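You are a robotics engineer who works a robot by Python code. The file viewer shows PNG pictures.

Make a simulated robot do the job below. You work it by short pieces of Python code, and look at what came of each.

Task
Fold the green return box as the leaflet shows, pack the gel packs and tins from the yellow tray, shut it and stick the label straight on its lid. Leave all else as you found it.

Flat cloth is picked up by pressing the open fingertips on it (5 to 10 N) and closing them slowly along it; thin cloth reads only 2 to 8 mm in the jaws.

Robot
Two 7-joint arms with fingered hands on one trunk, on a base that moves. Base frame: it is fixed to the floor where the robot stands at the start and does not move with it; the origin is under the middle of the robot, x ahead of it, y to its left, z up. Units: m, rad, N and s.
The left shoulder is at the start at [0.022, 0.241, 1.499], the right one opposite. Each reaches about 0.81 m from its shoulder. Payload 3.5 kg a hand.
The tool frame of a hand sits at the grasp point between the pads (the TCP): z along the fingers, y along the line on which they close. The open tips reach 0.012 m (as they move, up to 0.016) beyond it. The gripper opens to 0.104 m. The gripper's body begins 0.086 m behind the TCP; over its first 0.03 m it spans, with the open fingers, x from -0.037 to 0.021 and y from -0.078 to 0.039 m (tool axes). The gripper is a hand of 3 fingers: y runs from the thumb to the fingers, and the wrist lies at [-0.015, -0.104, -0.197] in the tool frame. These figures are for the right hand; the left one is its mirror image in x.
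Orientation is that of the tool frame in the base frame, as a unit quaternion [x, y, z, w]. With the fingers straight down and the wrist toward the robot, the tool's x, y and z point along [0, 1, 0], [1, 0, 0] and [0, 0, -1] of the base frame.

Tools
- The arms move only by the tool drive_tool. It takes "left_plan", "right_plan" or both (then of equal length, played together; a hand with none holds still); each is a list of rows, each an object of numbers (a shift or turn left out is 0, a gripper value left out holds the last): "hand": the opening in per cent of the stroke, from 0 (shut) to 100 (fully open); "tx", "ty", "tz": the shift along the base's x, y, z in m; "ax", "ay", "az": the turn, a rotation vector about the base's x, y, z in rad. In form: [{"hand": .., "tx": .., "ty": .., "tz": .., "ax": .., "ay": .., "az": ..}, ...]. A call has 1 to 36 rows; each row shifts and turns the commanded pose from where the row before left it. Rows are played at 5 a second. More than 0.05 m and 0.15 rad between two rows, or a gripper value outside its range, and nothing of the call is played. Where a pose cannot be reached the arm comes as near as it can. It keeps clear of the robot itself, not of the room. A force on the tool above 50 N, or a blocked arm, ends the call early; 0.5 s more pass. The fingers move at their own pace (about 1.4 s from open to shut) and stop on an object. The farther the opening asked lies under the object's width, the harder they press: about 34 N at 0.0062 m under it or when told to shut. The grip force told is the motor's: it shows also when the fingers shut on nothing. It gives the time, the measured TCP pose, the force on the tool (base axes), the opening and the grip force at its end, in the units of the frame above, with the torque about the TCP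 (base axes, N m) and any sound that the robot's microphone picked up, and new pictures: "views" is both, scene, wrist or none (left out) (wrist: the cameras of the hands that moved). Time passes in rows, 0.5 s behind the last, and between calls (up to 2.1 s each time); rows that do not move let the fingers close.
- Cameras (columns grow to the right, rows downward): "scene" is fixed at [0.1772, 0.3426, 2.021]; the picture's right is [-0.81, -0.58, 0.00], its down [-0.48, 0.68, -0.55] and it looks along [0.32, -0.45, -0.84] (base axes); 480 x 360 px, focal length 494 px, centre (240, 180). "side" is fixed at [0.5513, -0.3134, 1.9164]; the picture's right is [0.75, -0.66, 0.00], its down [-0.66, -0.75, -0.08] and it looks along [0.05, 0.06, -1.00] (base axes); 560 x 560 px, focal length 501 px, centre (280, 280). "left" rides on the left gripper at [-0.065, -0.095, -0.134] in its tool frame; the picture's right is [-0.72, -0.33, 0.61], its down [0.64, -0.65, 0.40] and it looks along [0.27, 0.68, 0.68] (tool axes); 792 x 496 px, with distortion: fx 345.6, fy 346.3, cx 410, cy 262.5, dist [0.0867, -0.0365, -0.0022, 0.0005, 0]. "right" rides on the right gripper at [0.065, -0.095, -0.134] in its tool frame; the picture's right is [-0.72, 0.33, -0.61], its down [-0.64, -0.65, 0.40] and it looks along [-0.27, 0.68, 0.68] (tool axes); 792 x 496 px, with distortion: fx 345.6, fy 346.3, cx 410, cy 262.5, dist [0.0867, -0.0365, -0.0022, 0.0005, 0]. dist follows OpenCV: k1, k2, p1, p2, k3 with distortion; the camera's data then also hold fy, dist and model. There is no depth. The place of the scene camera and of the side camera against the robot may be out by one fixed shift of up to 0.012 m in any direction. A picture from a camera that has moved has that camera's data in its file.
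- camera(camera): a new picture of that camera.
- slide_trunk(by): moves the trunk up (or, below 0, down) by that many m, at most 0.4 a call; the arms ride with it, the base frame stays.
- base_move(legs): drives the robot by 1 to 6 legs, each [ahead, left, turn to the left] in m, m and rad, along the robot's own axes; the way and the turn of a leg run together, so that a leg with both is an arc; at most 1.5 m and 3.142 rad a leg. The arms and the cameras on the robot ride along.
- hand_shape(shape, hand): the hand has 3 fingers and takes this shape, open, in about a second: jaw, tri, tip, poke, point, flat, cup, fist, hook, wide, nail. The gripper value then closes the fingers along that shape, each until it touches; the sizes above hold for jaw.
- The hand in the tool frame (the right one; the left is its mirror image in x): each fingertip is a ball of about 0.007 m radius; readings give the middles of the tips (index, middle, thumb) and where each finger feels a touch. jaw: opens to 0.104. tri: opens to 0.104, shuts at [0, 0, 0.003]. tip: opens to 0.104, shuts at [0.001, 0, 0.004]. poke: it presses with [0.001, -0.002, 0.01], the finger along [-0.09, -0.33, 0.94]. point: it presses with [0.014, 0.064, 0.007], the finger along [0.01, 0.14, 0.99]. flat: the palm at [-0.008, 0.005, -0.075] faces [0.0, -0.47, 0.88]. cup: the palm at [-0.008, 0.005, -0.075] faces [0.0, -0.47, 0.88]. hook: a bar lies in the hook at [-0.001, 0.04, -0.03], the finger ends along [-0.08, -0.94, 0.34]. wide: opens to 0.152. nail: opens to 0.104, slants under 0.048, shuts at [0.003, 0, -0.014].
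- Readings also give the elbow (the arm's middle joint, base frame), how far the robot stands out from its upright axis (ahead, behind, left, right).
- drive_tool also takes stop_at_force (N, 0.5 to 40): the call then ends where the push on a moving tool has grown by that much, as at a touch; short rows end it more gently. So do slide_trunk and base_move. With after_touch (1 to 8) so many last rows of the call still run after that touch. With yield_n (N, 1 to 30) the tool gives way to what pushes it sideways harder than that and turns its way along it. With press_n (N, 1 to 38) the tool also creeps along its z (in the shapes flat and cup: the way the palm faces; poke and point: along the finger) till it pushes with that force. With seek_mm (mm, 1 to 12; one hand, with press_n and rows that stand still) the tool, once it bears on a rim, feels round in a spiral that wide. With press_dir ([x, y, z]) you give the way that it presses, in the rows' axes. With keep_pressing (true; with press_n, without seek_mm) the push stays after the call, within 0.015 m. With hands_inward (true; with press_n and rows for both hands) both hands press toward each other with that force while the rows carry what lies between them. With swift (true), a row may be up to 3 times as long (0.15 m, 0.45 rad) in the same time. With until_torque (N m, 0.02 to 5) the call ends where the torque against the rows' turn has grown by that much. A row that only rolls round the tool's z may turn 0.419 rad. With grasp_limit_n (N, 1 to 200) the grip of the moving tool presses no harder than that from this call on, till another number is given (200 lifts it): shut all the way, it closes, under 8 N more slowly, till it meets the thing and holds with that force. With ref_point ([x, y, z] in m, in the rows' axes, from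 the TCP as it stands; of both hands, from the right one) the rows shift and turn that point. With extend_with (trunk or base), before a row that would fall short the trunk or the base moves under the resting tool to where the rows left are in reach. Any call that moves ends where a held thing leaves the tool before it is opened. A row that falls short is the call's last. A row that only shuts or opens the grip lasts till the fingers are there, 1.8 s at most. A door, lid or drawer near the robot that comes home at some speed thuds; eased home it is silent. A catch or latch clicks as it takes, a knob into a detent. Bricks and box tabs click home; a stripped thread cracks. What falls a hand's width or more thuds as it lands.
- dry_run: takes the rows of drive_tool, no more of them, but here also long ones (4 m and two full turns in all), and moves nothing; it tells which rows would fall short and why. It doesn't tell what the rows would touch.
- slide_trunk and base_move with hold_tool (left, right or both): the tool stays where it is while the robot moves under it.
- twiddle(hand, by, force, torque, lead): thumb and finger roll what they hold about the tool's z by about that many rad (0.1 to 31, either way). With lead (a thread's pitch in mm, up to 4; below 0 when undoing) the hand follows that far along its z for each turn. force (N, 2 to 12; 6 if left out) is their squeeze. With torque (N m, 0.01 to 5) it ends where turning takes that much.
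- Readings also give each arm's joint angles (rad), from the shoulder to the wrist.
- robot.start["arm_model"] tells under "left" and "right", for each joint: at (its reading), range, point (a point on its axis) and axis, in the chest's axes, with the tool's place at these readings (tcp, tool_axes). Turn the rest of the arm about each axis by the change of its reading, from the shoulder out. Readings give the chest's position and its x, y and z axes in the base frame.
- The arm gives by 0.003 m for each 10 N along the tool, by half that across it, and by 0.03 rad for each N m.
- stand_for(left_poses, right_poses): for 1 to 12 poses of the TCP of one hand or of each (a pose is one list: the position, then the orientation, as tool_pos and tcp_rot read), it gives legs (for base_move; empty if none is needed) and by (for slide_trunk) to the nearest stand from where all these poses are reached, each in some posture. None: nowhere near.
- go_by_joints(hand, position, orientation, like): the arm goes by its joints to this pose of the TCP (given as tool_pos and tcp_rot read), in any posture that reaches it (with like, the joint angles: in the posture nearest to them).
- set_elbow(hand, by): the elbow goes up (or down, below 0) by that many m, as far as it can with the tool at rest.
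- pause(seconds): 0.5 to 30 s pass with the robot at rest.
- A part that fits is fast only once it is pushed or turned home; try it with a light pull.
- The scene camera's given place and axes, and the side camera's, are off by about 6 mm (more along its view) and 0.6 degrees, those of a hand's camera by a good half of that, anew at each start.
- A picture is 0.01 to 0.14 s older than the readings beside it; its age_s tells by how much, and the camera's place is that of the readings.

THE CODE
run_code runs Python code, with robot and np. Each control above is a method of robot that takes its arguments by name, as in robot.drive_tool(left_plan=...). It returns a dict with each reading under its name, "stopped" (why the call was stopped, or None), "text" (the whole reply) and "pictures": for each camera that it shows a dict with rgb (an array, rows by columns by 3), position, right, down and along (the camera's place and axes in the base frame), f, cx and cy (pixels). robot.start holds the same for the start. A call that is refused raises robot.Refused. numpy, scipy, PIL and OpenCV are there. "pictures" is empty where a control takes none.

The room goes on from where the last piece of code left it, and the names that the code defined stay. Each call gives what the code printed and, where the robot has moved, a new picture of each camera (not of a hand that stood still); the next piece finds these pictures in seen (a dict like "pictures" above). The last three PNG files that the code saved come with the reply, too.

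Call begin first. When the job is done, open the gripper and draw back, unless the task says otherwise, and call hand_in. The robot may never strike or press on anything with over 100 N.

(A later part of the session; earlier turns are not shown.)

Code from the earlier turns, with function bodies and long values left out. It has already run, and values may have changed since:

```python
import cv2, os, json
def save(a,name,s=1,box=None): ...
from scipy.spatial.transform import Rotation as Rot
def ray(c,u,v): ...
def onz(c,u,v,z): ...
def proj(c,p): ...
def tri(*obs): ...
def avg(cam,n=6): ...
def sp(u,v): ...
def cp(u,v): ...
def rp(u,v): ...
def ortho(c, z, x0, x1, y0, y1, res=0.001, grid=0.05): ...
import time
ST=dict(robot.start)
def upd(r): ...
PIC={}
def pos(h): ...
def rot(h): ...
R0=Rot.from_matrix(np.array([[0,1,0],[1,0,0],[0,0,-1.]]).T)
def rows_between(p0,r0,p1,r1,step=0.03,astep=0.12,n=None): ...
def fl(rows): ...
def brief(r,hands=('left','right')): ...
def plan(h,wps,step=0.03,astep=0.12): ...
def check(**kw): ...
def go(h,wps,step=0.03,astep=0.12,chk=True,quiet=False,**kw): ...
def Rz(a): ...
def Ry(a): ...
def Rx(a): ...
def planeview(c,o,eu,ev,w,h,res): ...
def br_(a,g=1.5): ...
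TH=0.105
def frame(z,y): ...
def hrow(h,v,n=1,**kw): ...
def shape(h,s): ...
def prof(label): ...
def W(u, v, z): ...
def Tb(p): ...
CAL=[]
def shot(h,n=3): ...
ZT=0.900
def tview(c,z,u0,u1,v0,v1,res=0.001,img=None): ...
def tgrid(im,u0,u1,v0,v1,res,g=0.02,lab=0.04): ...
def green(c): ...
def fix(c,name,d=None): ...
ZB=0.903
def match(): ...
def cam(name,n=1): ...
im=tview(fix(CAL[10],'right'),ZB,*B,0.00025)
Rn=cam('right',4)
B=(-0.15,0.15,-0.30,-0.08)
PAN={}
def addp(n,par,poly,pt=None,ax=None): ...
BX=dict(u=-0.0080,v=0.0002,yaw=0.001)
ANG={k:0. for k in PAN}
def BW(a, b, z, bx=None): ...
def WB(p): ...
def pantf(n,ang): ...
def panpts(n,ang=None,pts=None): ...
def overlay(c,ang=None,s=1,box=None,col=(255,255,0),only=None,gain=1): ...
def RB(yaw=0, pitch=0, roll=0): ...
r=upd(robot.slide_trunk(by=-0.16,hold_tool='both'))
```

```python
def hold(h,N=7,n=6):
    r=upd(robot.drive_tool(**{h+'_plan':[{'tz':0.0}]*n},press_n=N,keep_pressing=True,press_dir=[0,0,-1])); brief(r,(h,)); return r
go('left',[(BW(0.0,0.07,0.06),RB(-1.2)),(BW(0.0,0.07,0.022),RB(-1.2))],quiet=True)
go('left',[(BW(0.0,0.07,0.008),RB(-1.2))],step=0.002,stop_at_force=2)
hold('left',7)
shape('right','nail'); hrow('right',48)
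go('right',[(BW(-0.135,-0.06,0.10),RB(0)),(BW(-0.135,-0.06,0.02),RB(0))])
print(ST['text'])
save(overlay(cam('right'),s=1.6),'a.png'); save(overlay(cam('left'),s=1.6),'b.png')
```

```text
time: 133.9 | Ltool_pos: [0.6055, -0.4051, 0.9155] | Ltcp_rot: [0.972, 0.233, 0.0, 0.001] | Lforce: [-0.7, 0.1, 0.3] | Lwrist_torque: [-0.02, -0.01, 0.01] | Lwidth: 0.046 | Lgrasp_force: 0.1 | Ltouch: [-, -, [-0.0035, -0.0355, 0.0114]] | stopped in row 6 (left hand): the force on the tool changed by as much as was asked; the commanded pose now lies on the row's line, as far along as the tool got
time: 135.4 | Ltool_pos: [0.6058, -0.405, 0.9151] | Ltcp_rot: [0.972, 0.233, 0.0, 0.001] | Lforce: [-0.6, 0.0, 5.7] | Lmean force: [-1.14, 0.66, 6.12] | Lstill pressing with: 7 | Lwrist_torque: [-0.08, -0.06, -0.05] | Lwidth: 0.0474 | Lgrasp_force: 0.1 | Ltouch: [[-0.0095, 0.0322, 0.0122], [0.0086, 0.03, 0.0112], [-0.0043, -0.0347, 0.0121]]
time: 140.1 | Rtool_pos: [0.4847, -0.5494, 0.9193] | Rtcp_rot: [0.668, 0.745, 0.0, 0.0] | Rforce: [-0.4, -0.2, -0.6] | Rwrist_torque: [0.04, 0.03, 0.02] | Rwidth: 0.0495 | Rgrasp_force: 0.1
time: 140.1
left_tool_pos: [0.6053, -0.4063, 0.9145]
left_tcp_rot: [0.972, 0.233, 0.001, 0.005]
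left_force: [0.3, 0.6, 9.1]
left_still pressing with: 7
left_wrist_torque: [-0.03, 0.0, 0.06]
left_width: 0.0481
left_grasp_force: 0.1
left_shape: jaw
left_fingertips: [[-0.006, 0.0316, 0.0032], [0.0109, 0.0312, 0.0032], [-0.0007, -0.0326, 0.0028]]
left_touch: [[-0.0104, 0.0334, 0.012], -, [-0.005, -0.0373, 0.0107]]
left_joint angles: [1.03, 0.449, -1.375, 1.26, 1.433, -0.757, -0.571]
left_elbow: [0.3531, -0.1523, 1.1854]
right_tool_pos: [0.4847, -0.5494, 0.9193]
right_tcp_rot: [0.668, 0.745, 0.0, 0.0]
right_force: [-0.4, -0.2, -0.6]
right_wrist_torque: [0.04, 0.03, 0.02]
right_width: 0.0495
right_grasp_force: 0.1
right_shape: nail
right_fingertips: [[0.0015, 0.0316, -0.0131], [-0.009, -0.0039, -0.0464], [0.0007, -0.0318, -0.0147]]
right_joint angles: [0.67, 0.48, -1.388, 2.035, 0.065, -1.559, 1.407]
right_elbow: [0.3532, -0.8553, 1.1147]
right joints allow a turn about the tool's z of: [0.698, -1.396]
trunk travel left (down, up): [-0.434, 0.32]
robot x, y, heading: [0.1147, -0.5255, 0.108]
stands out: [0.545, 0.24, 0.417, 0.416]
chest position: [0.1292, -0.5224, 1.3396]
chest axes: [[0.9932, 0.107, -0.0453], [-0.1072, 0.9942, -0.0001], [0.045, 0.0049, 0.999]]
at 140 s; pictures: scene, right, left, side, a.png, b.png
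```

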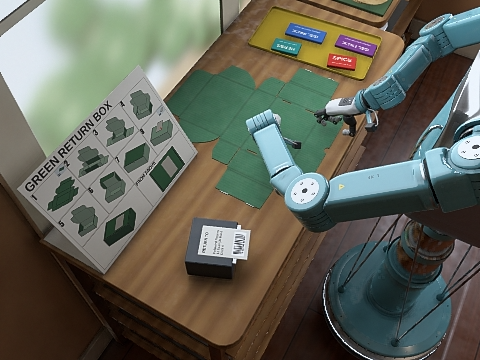

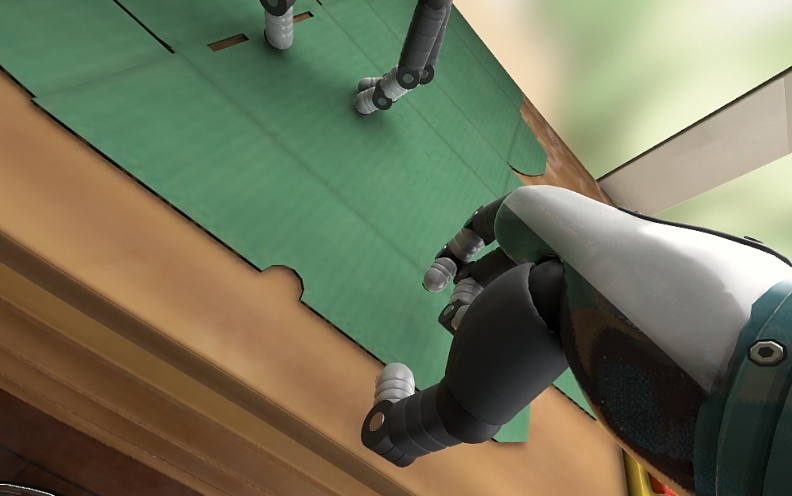

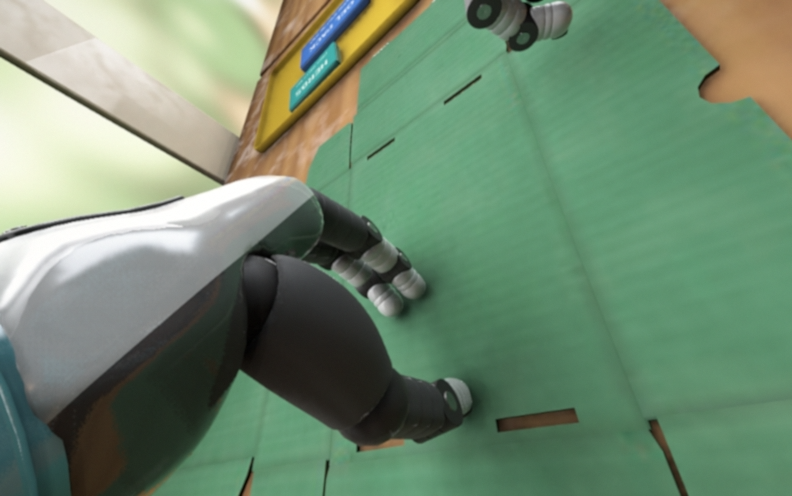

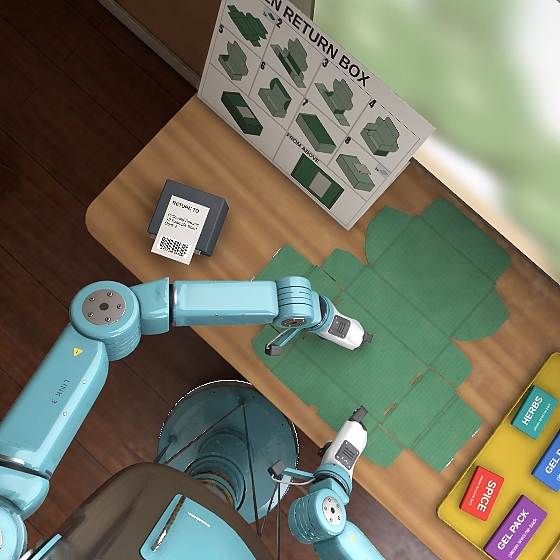

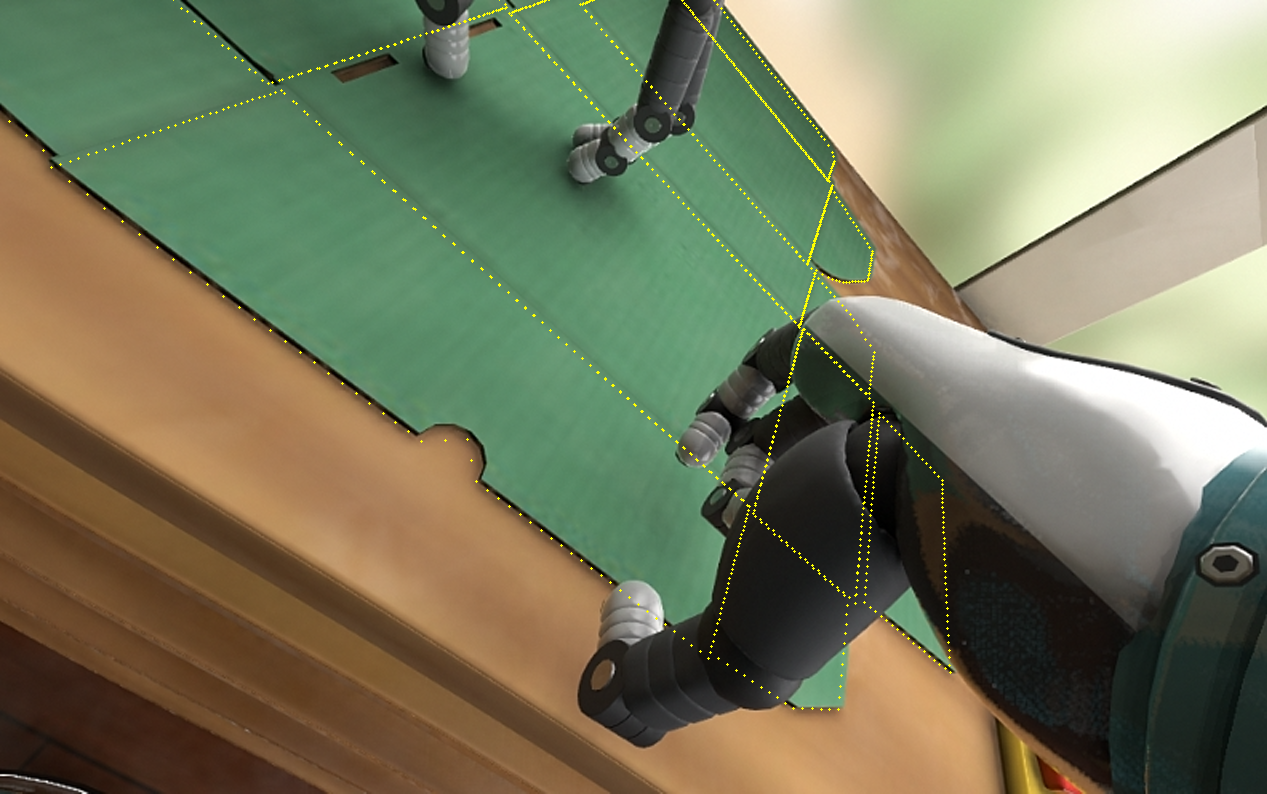

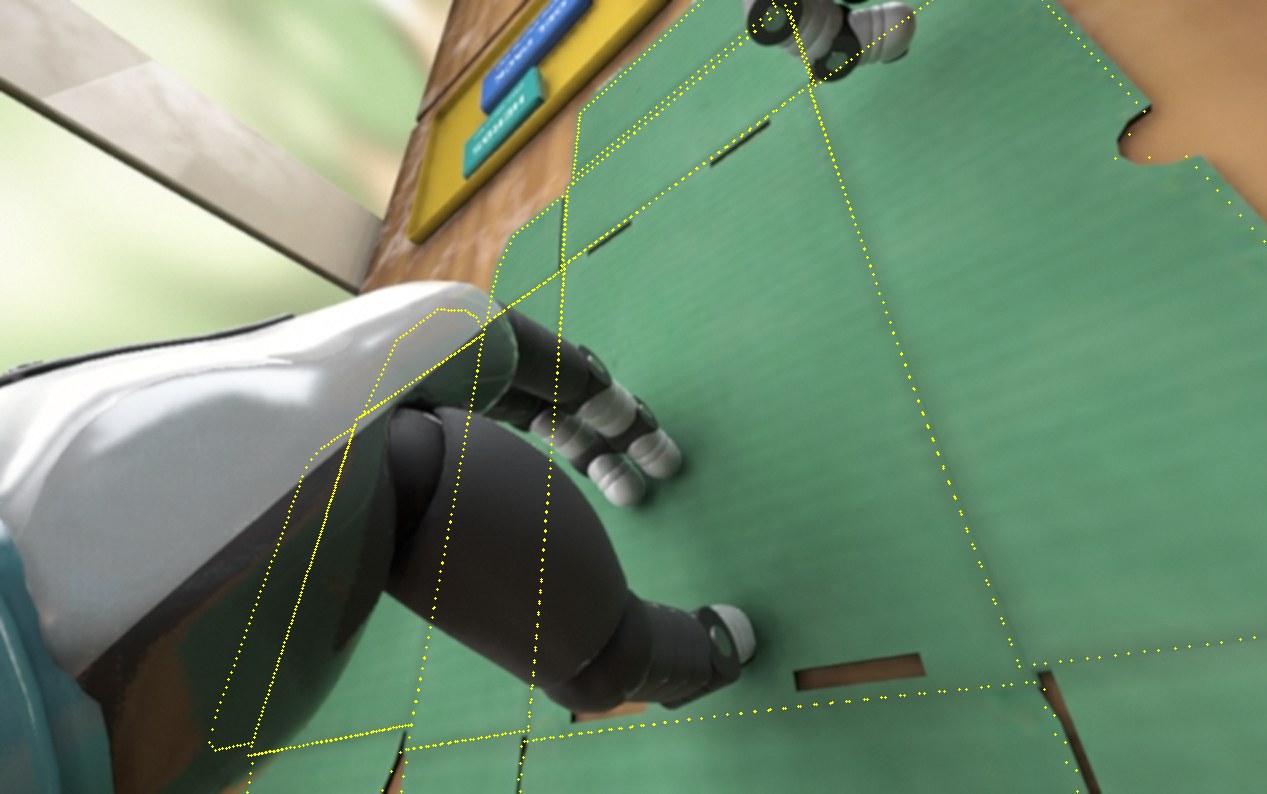

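```python
def tips(h): return np.array([WB(pos(h)+rot(h).apply(t)) for t in ST[h+'_fingertips']])
def touches(h):
    t=ST.get(h+'_touch'); return t
def upd(r):
    for k in list(ST):
        if 'touch' in k or 'mean force' in k or 'pressing' in k: ST.pop(k)
    ST.update({k:v for k,v in r.items() if k!='pictures'}); 
    if r.get('pictures'): PIC.update(r['pictures'])
    return r
def tcp_for(p,R,off): return np.array(p)-R.apply(off)
hrow('right',54)
print(ST['right_fingertips'])
off=np.array(ST['right_fingertips'][2]); Rr=RB(0,-0.10)
go('right',[(tcp_for(BW(-0.162,-0.05,0.018),Rr,off),Rr)],step=0.01)
r=go('right',[(tcp_for(BW(-0.162,-0.05,0.002),Rr,off),Rr)],step=0.0015,stop_at_force=2)
print(tips('right'),r.get('right_touch'))
save(cam('right',2)['rgb'],'a.png',4,(300,230,520,480))
```

```text
[[-0.0009, 0.0344, -0.0082], [-0.009, -0.0039, -0.0464], [-0.0001, -0.036, -0.0091]]
time: 141.6 | Rtool_pos: [0.4913, -0.539, 0.9139] | Rtcp_rot: [0.668, 0.743, 0.036, 0.032] | Rforce: [-0.9, -0.3, 0.4] | Rwrist_torque: [0.02, -0.02, 0.01] | Rwidth: 0.0559 | Rgrasp_force: 0.0
time: 143.8 | Rtool_pos: [0.4911, -0.5382, 0.9041] | Rtcp_rot: [0.668, 0.743, 0.036, 0.032] | Rforce: [0.5, 0.2, 0.2] | Rwrist_torque: [0.01, 0.0, 0.03] | Rwidth: 0.0559 | Rgrasp_force: 0.1 | stopped in row 9 (right hand): the force on the tool changed by as much as was asked; the commanded pose now lies on the row's line, as far along as the tool got
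[[-0.0934 -0.0503  0.0156]
 [-0.1352 -0.0584  0.0499]
 [-0.1636 -0.0495  0.0097]] None
at 144 s; pictures: scene, right, side, a.png
```

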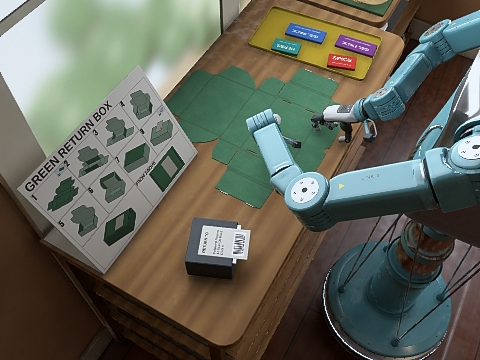

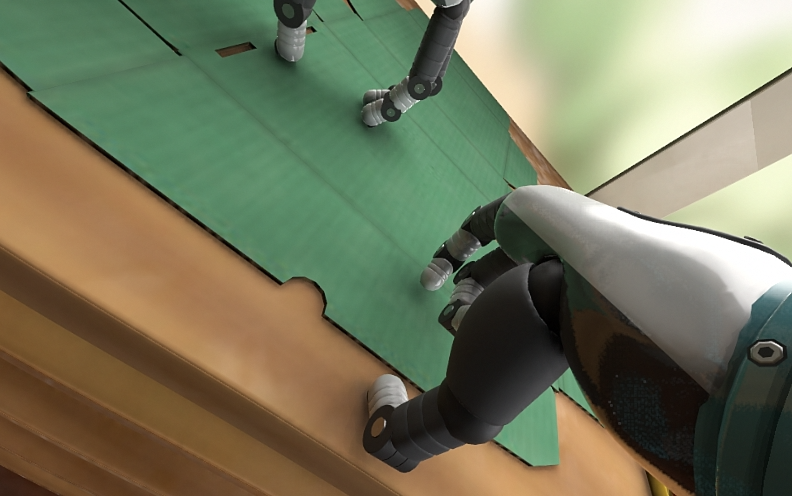

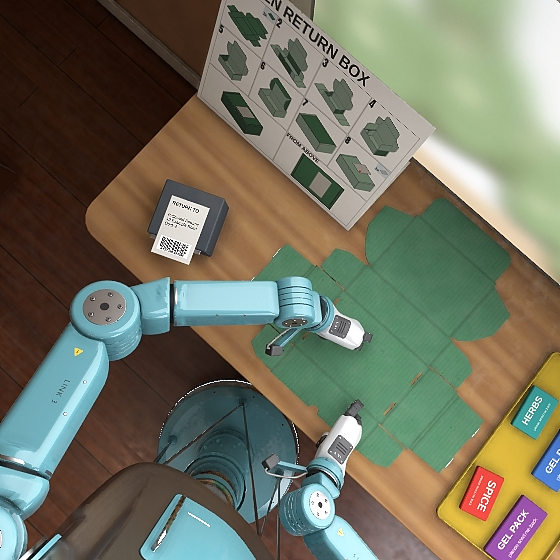

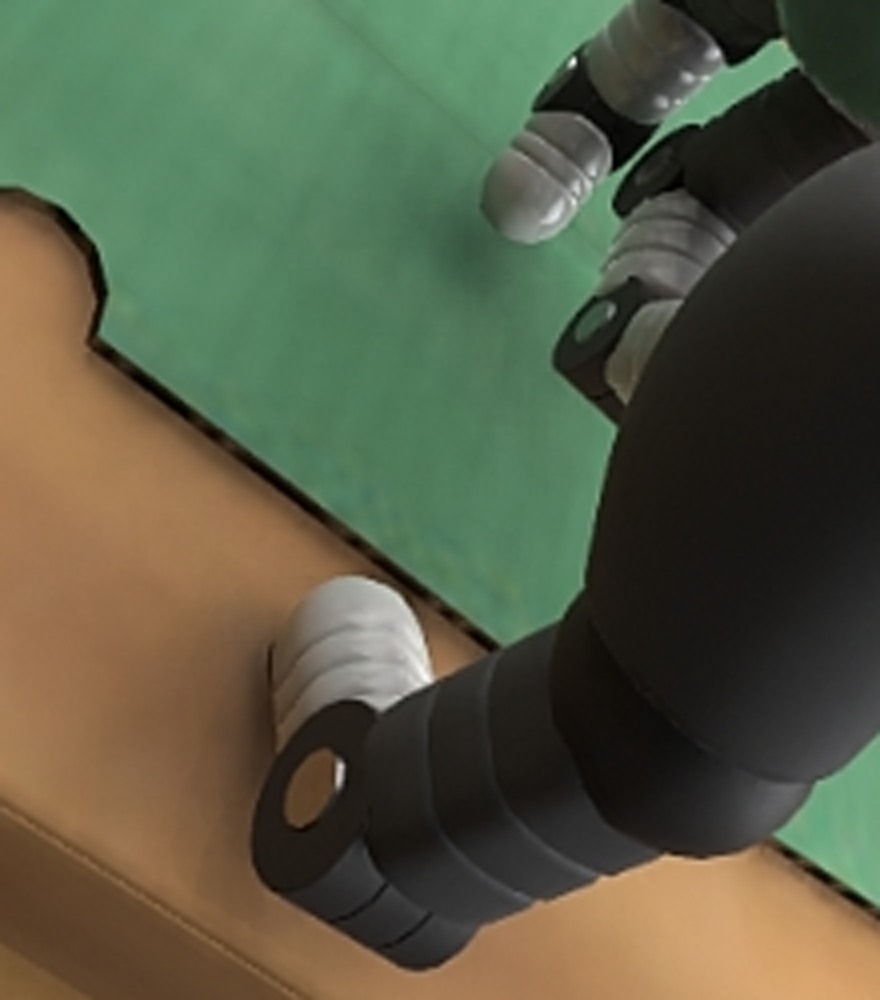

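```python
def bvec(a,b,z): return Rz(TH+BX['yaw']).apply([a,b,z])
def fb(h): 
    f=ST.get(h+'_mean force',ST[h+'_force']); return Rz(-TH-BX['yaw']).apply(f)
def rowv(v,**k): return dict(tx=float(v[0]),ty=float(v[1]),tz=float(v[2]),**k)
ims=[]
for i in range(5):
    r=upd(robot.drive_tool(right_plan=[rowv(bvec(0.0015,0,0))]*2+[rowv([0,0,0])]*3,press_n=2.5,press_dir=[0,0,-1]))
    print(i,tips('right')[2],fb('right').round(1),fb('left').round(1),r.get('right_touch'),r['stopped'])
    ims.append(cv2.resize(cam('right')['rgb'][270:480,270:520],None,fx=2,fy=2))
    if fb('right')[0]<-4: break
save(np.hstack(ims[-3:]),'a.png')
```

```text
0 [-0.1586 -0.0482  0.0091] [-1.   0.1  2.6] [ 0.3 -0.2  7.4] [None, None, [-0.0028, -0.034, 0.0001]] None
1 [-0.1567 -0.0491  0.0098] [-1.2  0.   3.1] [ 0.3 -0.   6.8] [None, None, [-0.0037, -0.0338, 0.001]] None
2 [-0.1548 -0.0496  0.0102] [-1.1 -0.1  2.7] [0.1 0.1 6.7] [None, None, [-0.0028, -0.0337, 0.002]] None
3 [-0.1521 -0.0484  0.0107] [-0.9 -0.4  2.6] [-0.3  0.2  6.6] [None, None, [-0.0038, -0.033, 0.0002]] None
4 [-0.1483 -0.0486  0.0094] [-2.2 -0.   2.6] [ 0.9 -2.2  7.4] [None, None, [-0.0002, -0.0331, -0.0019]] None
at 151 s; pictures: scene, right, left, side, a.png
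```

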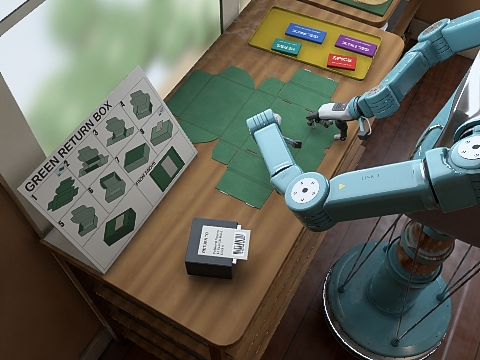

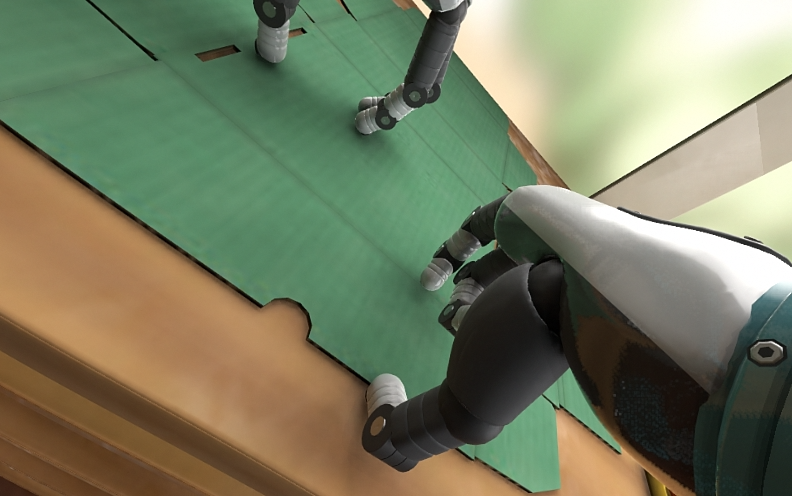

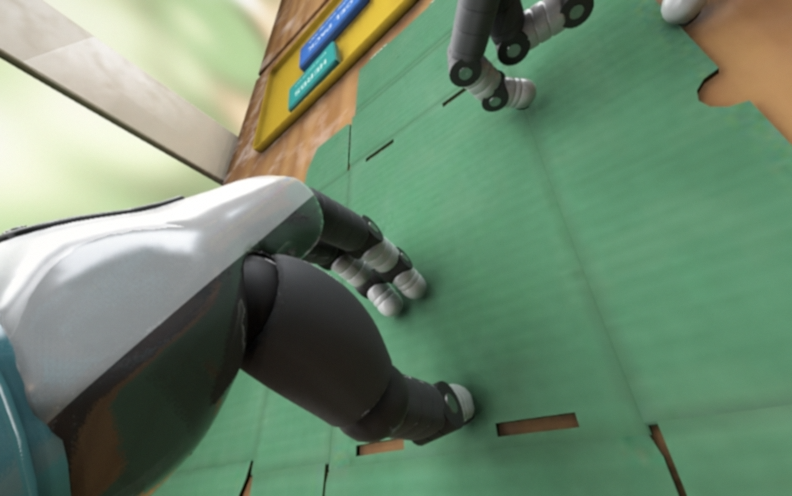

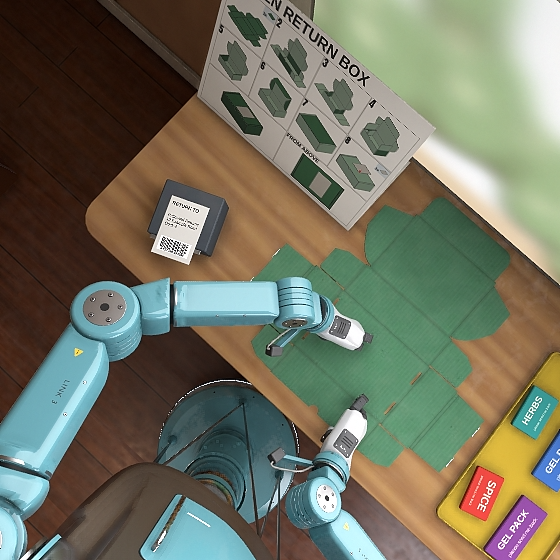

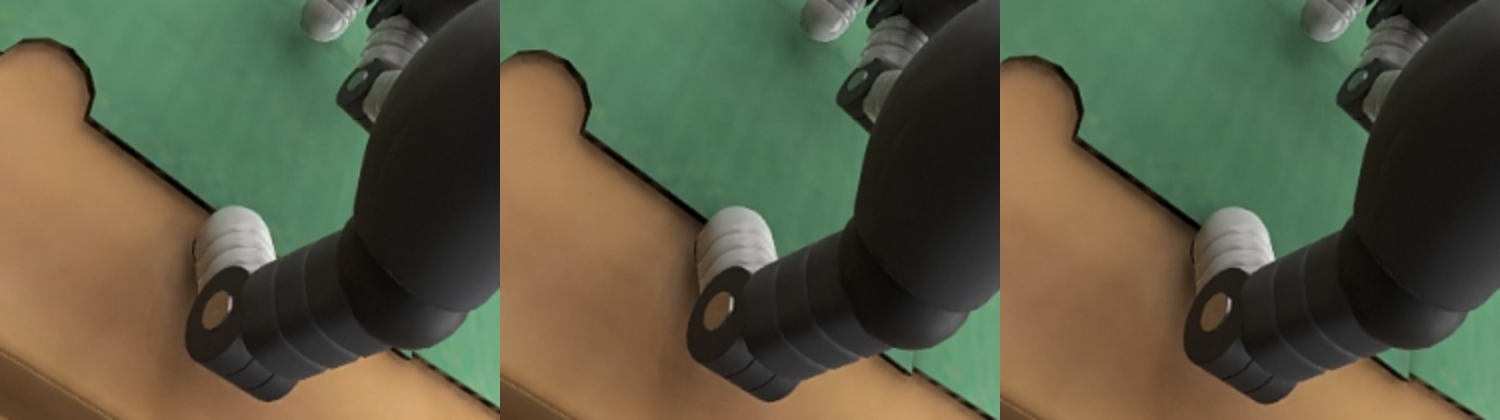

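```python
ims=[]
def crop(): ims.append(cv2.resize(cam('right')['rgb'][270:480,270:520],None,fx=2,fy=2))
r=upd(robot.drive_tool(right_plan=[rowv(bvec(0.001,0,0))]*2+[rowv([0,0,0])]*3,press_n=2.5,press_dir=[0,0,-1]))
print(tips('right')[2],fb('right').round(1),fb('left').round(1),r.get('right_touch'),r['stopped']); crop()
r=upd(robot.drive_tool(right_plan=[rowv(bvec(0.0003,0,0.002))]*3+[rowv([0,0,0])]*3))
print(tips('right')[2],fb('right').round(1),fb('left').round(1),r.get('right_touch'),r['stopped']); crop()
save(np.hstack(ims),'a.png')
```

```text
[-0.147  -0.0487  0.0097] [-3.2 -0.3  3.2] [-0.5  1.   7.4] [None, None, [-0.001, -0.0338, -0.0012]] None
[-0.1452 -0.0493  0.0148] [-0.  -0.2 -0.1] [ 0.7 -0.5  7. ] None None
at 154 s; pictures: scene, right, left, side, a.png
```

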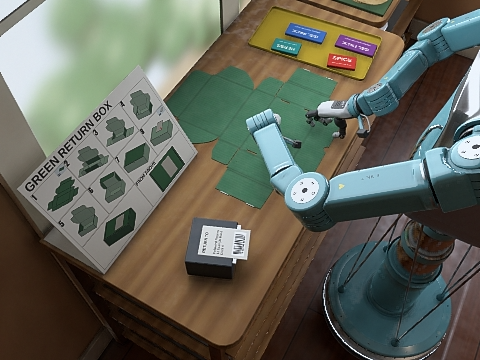

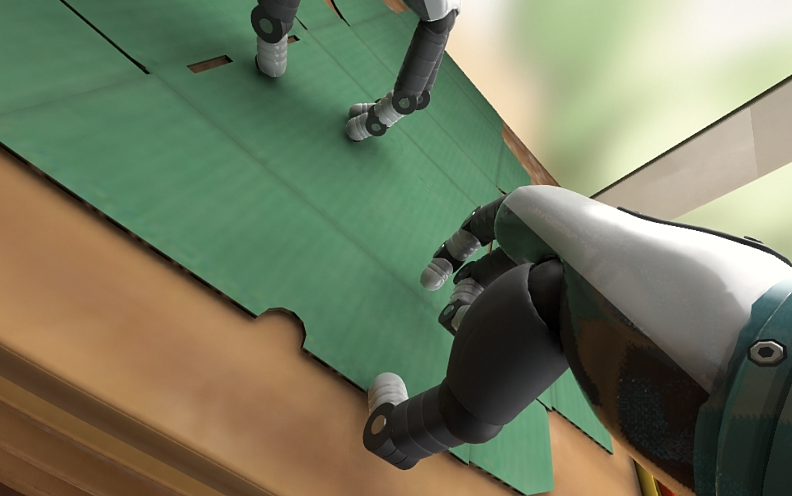

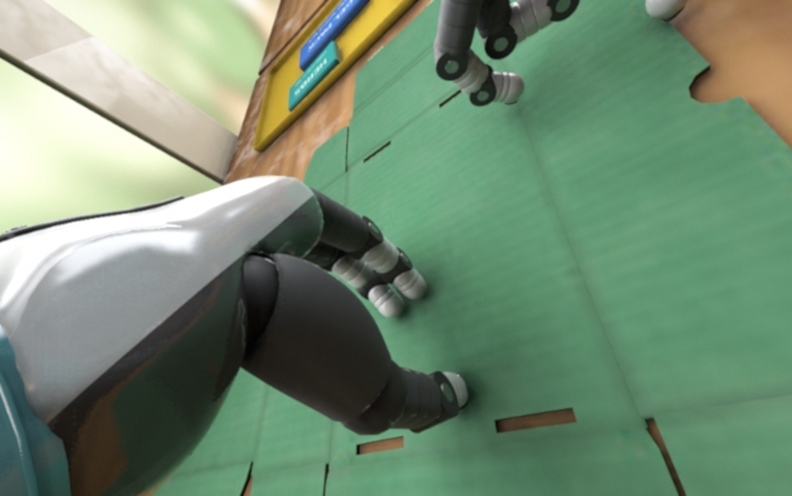

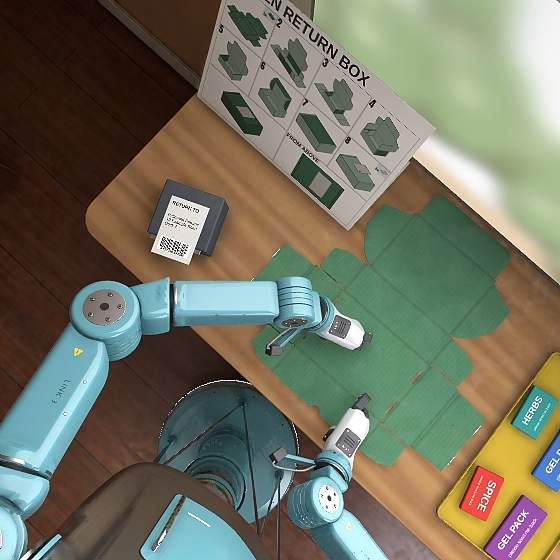

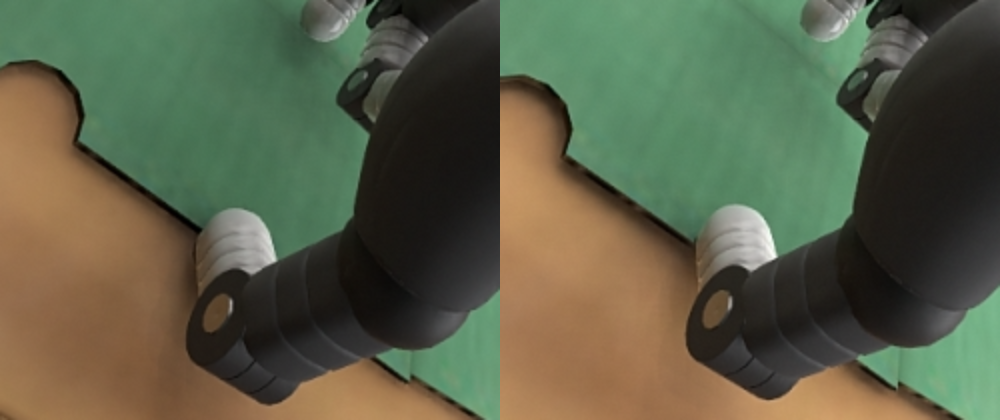

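```python
from scipy.optimize import minimize
def gmap(c):
    a=cv2.GaussianBlur(c['rgb'].astype(np.float32),(0,0),0.6); R_,G_,B_=a[...,0],a[...,1],a[...,2]
    gr=(G_-R_)/(G_+R_+20); gb=(G_-B_)/(G_+B_+20)
    g=np.clip((gr-0.03)/0.12,-1,1)
    ok=(gb>0.07)
    return np.where(ok,g,0).astype(np.float32)
def rmask(c,ang,bx,only=None,ss=1):
    H,Wd=c['rgb'].shape[:2]; m=np.zeros((H*ss,Wd*ss),np.uint8)
    for n in (PAN if only is None else only):
        q=panpts(n,ang); q=np.vstack([q,q[:1]])
        d=np.vstack([np.linspace(q[i],q[i+1],6)[:-1] for i in range(len(q)-1)]) if 'dist' in c else q[:-1]
        uv=proj(c,BW(*d.T,bx).T); uv=uv[(np.abs(uv)<3000).all(1)]
        if len(uv)>2: cv2.fillPoly(m,[np.round(((uv+.5)*ss-.5)*16).astype(np.int32)],255,cv2.LINE_8,4)
    return cv2.resize(m,(Wd,H),interpolation=cv2.INTER_AREA) if ss>1 else m
def fit(cs,free=(),pose=True,apply=True):
    gs=[gmap(c) for c in cs]; x0=[]
    def un(x):
        bx=dict(BX);ang=dict(ANG);i=0
        if pose: bx['u']+=x[0]*.002;bx['v']+=x[1]*.002;bx['yaw']+=x[2]*.01;i=3
        for k in free: ang[k]+=x[i]*2;i+=1
        return bx,ang
    def f(x):
        bx,ang=un(x); return -sum(float((rmask(c,ang,bx,ss=2)*g).sum()) for c,g in zip(cs,gs))/255
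    n=3*pose+len(free)
    s=minimize(f,np.zeros(n),method='Nelder-Mead',options=dict(initial_simplex=np.vstack([np.zeros(n),2*np.eye(n)]),xatol=0.05,fatol=0.5,maxfev=200*n))
    bx,ang=un(s.x)
    if apply: BX.update(bx);ANG.update(ang)
    print({k:round(float(v),4) for k,v in bx.items()},{k:round(float(ang[k]),1) for k in free},round(f(np.zeros(n))),round(s.fun))
    return bx,ang
upd(robot.drive_tool(right_plan=[rowv(bvec(-0.006,0,0.002))]*3))
cs=[cam('side',2),cam('right')]
t=time.time();fit(cs[:1]);print(time.time()-t)
save(overlay(cs[0],s=3,box=(220,180,540,490)),'a.png'); save(overlay(cs[1],s=1.6),'b.png')
```

```text
{'u': -0.0049, 'v': 0.0004, 'yaw': 0.0165} {} -38494 -38494
0.5396461486816406
at 155 s; pictures: scene, right, left, side, a.png, b.png
```

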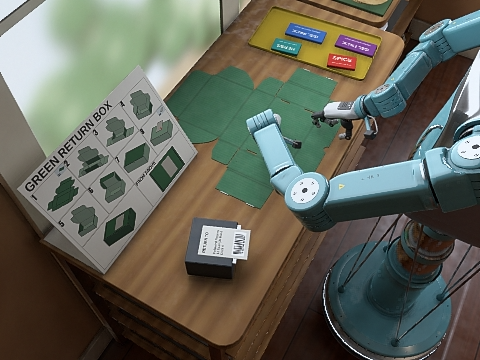

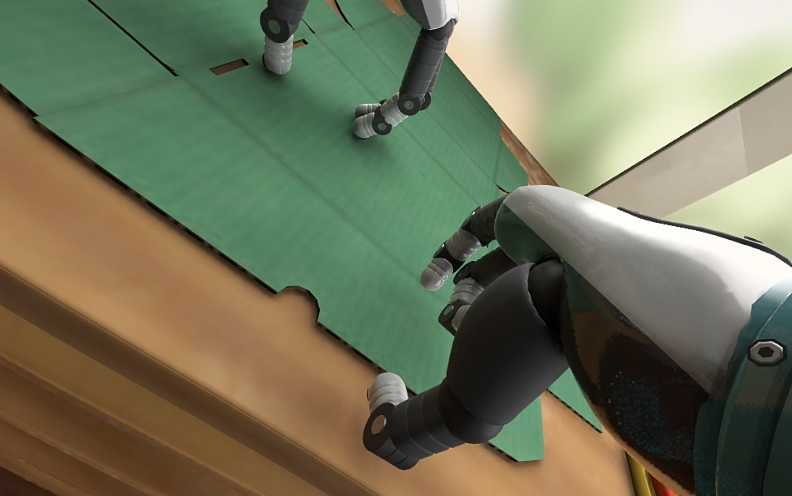

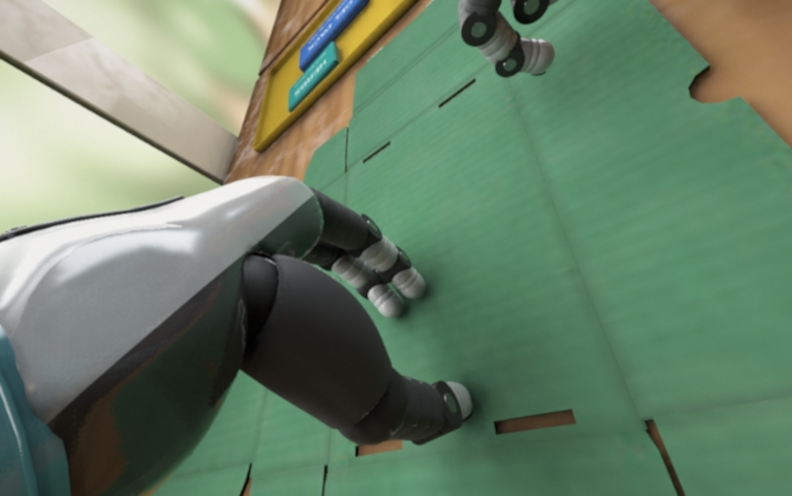

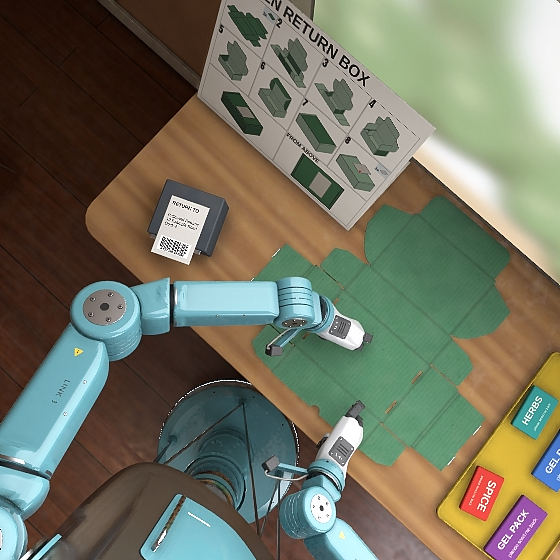

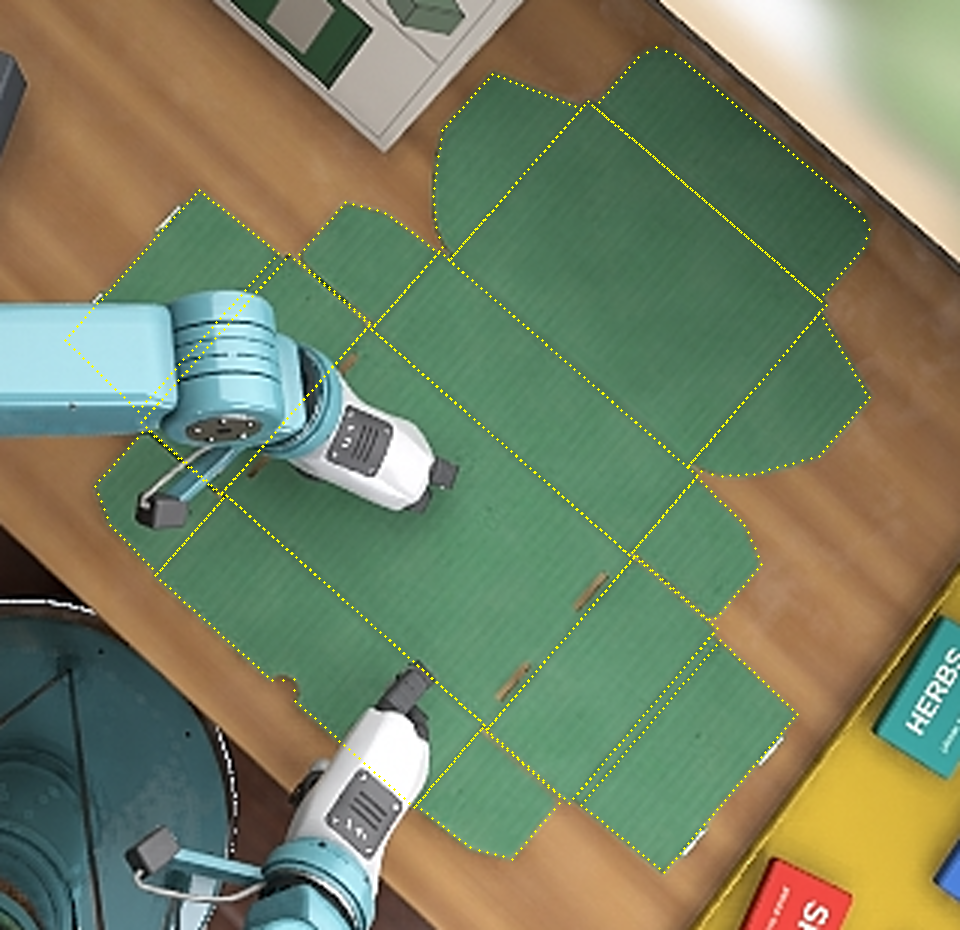

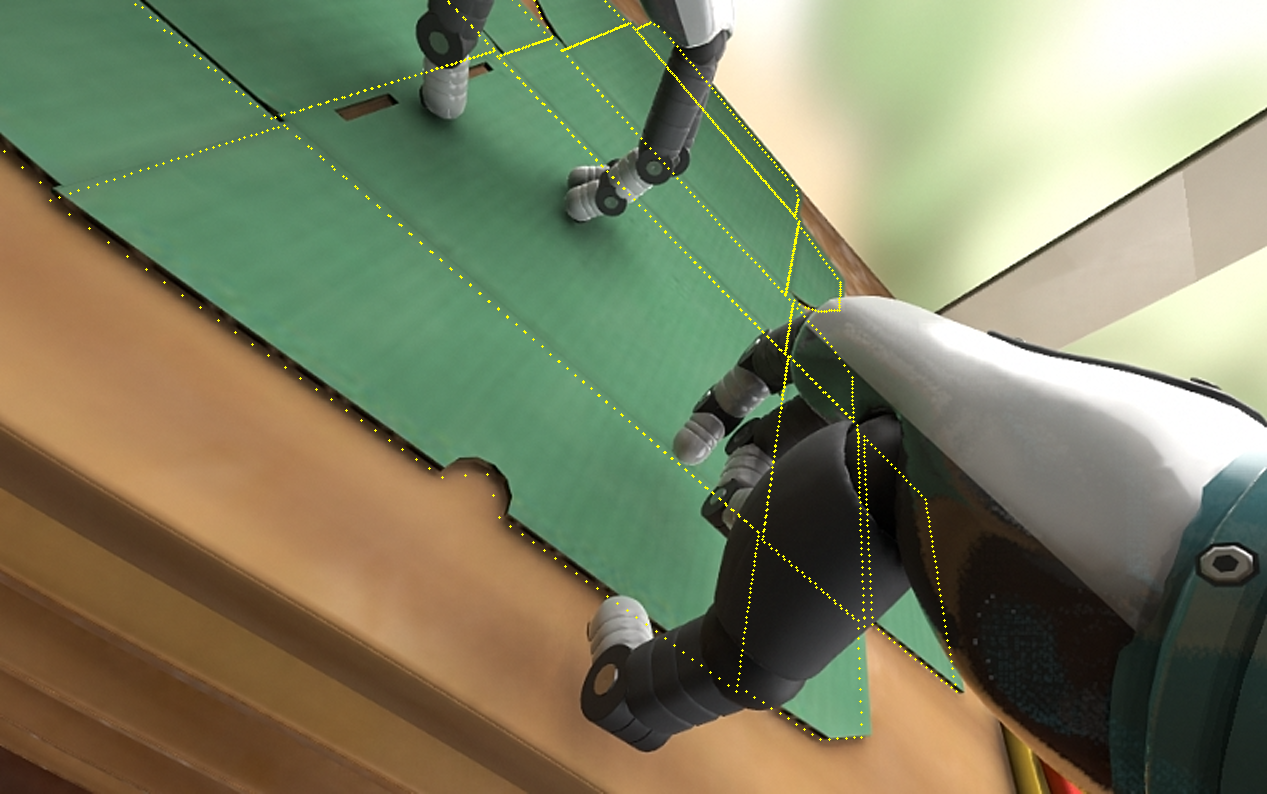

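```python
hold('left',12,4)
hrow('right',47)
off=np.array(ST['right_fingertips'][2]); Rr=RB(0,-0.08); print(ST['right_fingertips'])
go('right',[(tcp_for(BW(-0.165,0.025,0.018),Rr,off),Rr)],step=0.02)
r=go('right',[(tcp_for(BW(-0.162,0.025,0.002),Rr,off),Rr)],step=0.0015,stop_at_force=2)
print(tips('right'),r.get('right_touch'))
ims=[]
for i in range(6):
    r=upd(robot.drive_tool(right_plan=[rowv(bvec(0.0015,0,0))]*2+[rowv([0,0,0])]*3,press_n=2,press_dir=[0,0,-1]))
    print(i,tips('right')[2],fb('right').round(1),fb('left').round(1),r.get('right_touch'),r['stopped']); crop()
    if fb('right')[0]<-3: break
save(np.hstack(ims[-3:]),'a.png')
```

```text
time: 156.4 | Ltool_pos: [0.6061, -0.4062, 0.9145] | Ltcp_rot: [0.972, 0.234, 0.002, 0.004] | Lforce: [-0.5, 0.1, 12.7] | Lmean force: [0.23, 0.32, 11.37] | Lstill pressing with: 12 | Lwrist_torque: [-0.04, 0.09, 0.03] | Lwidth: 0.0478 | Lgrasp_force: 0.0 | Ltouch: [[-0.0101, 0.0319, 0.0126], -, [-0.0042, -0.0372, 0.0114]]
[[0.0017, 0.0322, -0.013], [-0.009, -0.0039, -0.0464], [0.0001, -0.0327, -0.0129]]
time: 158.8 | Rtool_pos: [0.4818, -0.4671, 0.9055] | Rtcp_rot: [0.666, 0.745, 0.033, 0.029] | Rforce: [-0.6, 0.3, 0.6] | Rwrist_torque: [0.0, -0.03, 0.0] | Rwidth: 0.0493 | Rgrasp_force: 0.2
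time: 161.2 | Rtool_pos: [0.484, -0.4654, 0.8968] | Rtcp_rot: [0.661, 0.749, 0.029, 0.028] | Rforce: [-0.2, 0.1, 0.2] | Rwrist_torque: [0.03, 0.03, 0.0] | Rwidth: 0.0491 | Rgrasp_force: 0.0 | stopped in row 9 (right hand): the force on the tool changed by as much as was asked; the commanded pose now lies on the row's line, as far along as the tool got
[[-0.0979  0.0274  0.0123]
 [-0.1365  0.0167  0.0428]
 [-0.1621  0.0259  0.0083]] None
0 [-0.1585  0.0262  0.0081] [-0.6 -0.1  1.9] [-0.1 -0.3 11.3] [None, None, [-0.0017, -0.0268, -0.006]] None
1 [-0.1557  0.0261  0.009 ] [-0.7 -0.   2.4] [ 0.4 -1.1 12.1] [None, None, [-0.0026, -0.0274, -0.0054]] None
2 [-0.1538  0.0257  0.0065] [-0.1 -0.7  1.6] [ 1.  -1.  12.1] [None, None, [-0.0033, -0.0278, -0.0056]] None
3 [-0.1518  0.0266  0.0078] [-2.8 -0.5  2.3] [ 0.8 -0.8 11.4] [None, None, [-0.0016, -0.0283, -0.0047]] None
4 [-0.1519  0.0284  0.0079] [-6.5 -0.9  2.1] [ 1.5 -0.  11. ] [None, None, [-0.002, -0.0282, -0.0062]] None
at 168 s; pictures: scene, right, side, a.png
```

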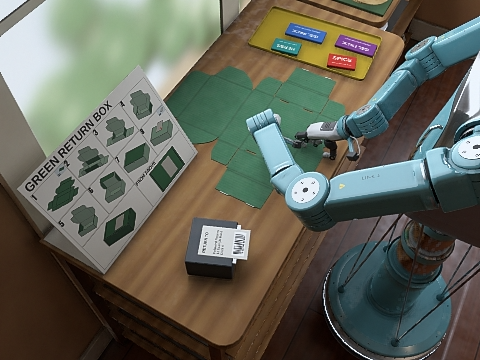

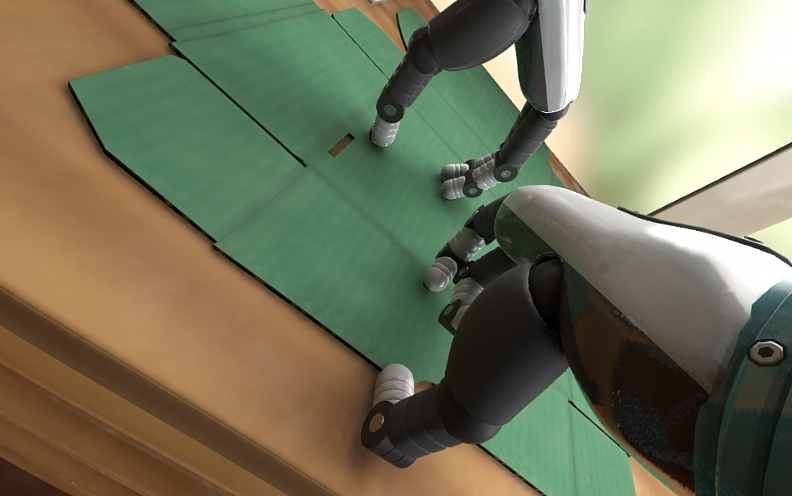

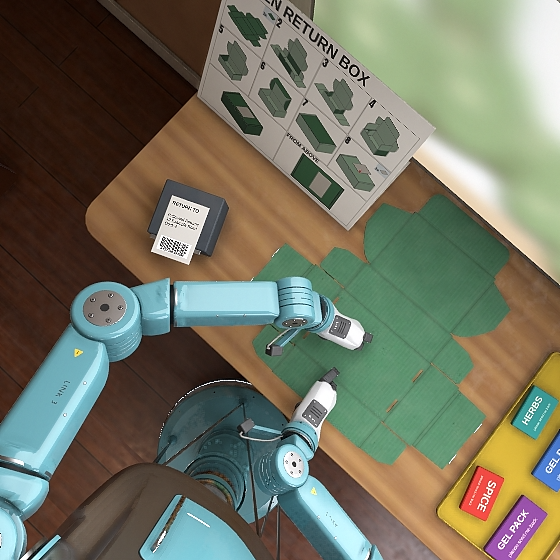

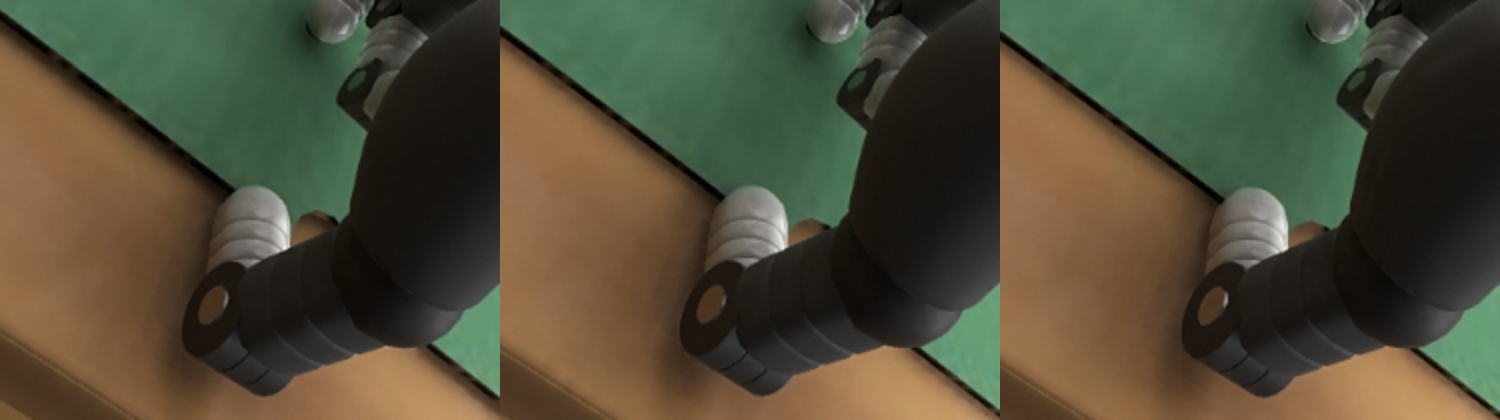

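```python
def arc_rows(rad,a0,a1,dirn,n,dr=0):
    # point on a panel that starts pointing along dirn (box a,b), raised from a0 to a1 degrees
    A=np.radians(np.linspace(a0,a1,n+1)); rr=np.linspace(rad,rad+dr,n+1)
    P_=np.c_[rr*np.cos(A)*dirn[0],rr*np.cos(A)*dirn[1],rr*np.sin(A)]
    return [rowv(bvec(*d)) for d in np.diff(P_,axis=0)]
Z=[rowv([0,0,0])]
ims=[]
r=upd(robot.drive_tool(right_plan=arc_rows(0.071,0,12,(-1,0),6)+Z*3))
print(tips('right')[2],fb('right').round(1),fb('left').round(1),r.get('right_touch'),r['stopped']); crop()
```

```text
[-0.1452  0.0268  0.0236] [-0.1  0.2  0. ] [ 1.7  0.5 13.1] None None
at 170 s; pictures: scene, right, side
```

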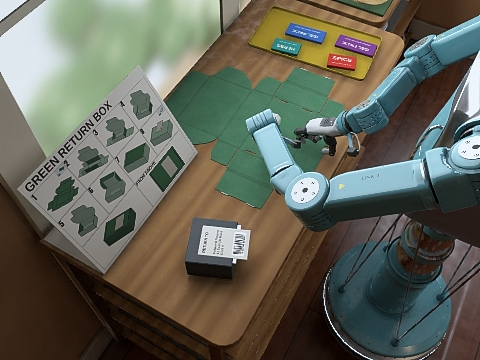

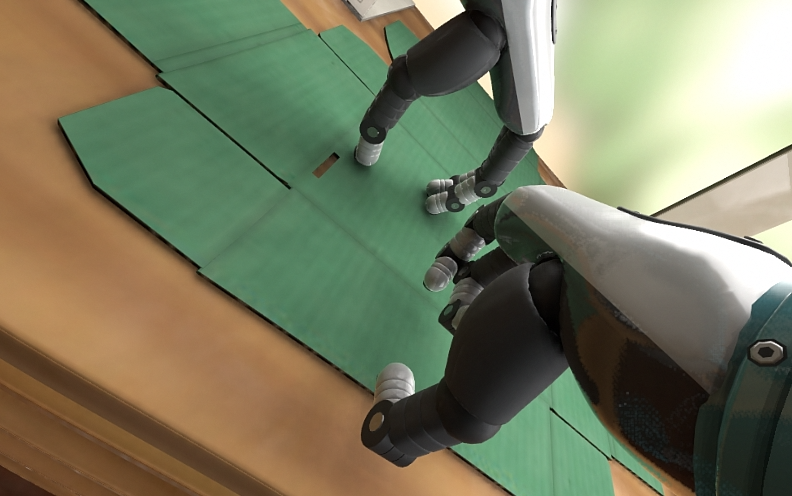

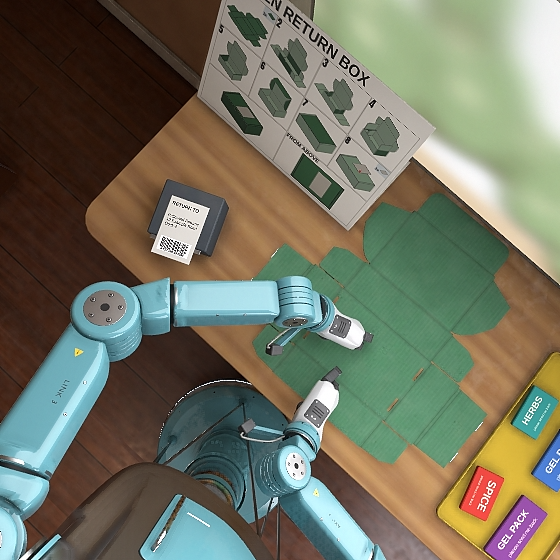

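```python
upd(robot.drive_tool(right_plan=[rowv(bvec(-0.007,0,0.0))]*3))
cs=[cam('side',2),cam('right',2),cam('left',2)]
fit(cs[:1]); fit(cs,free=['F'],apply=False)
save(overlay(cs[1],s=2,box=(0,0,650,496)),'b.png'); save(overlay(cs[2],s=1.6),'a.png')
```

```text
{'u': -0.0016, 'v': 0.0018, 'yaw': 0.0336} {} -38573 -38573
{'u': -0.0023, 'v': 0.001, 'yaw': 0.0312} {'F': 2.3} -304735 -306204
at 172 s; pictures: scene, right, side, b.png, a.png
```

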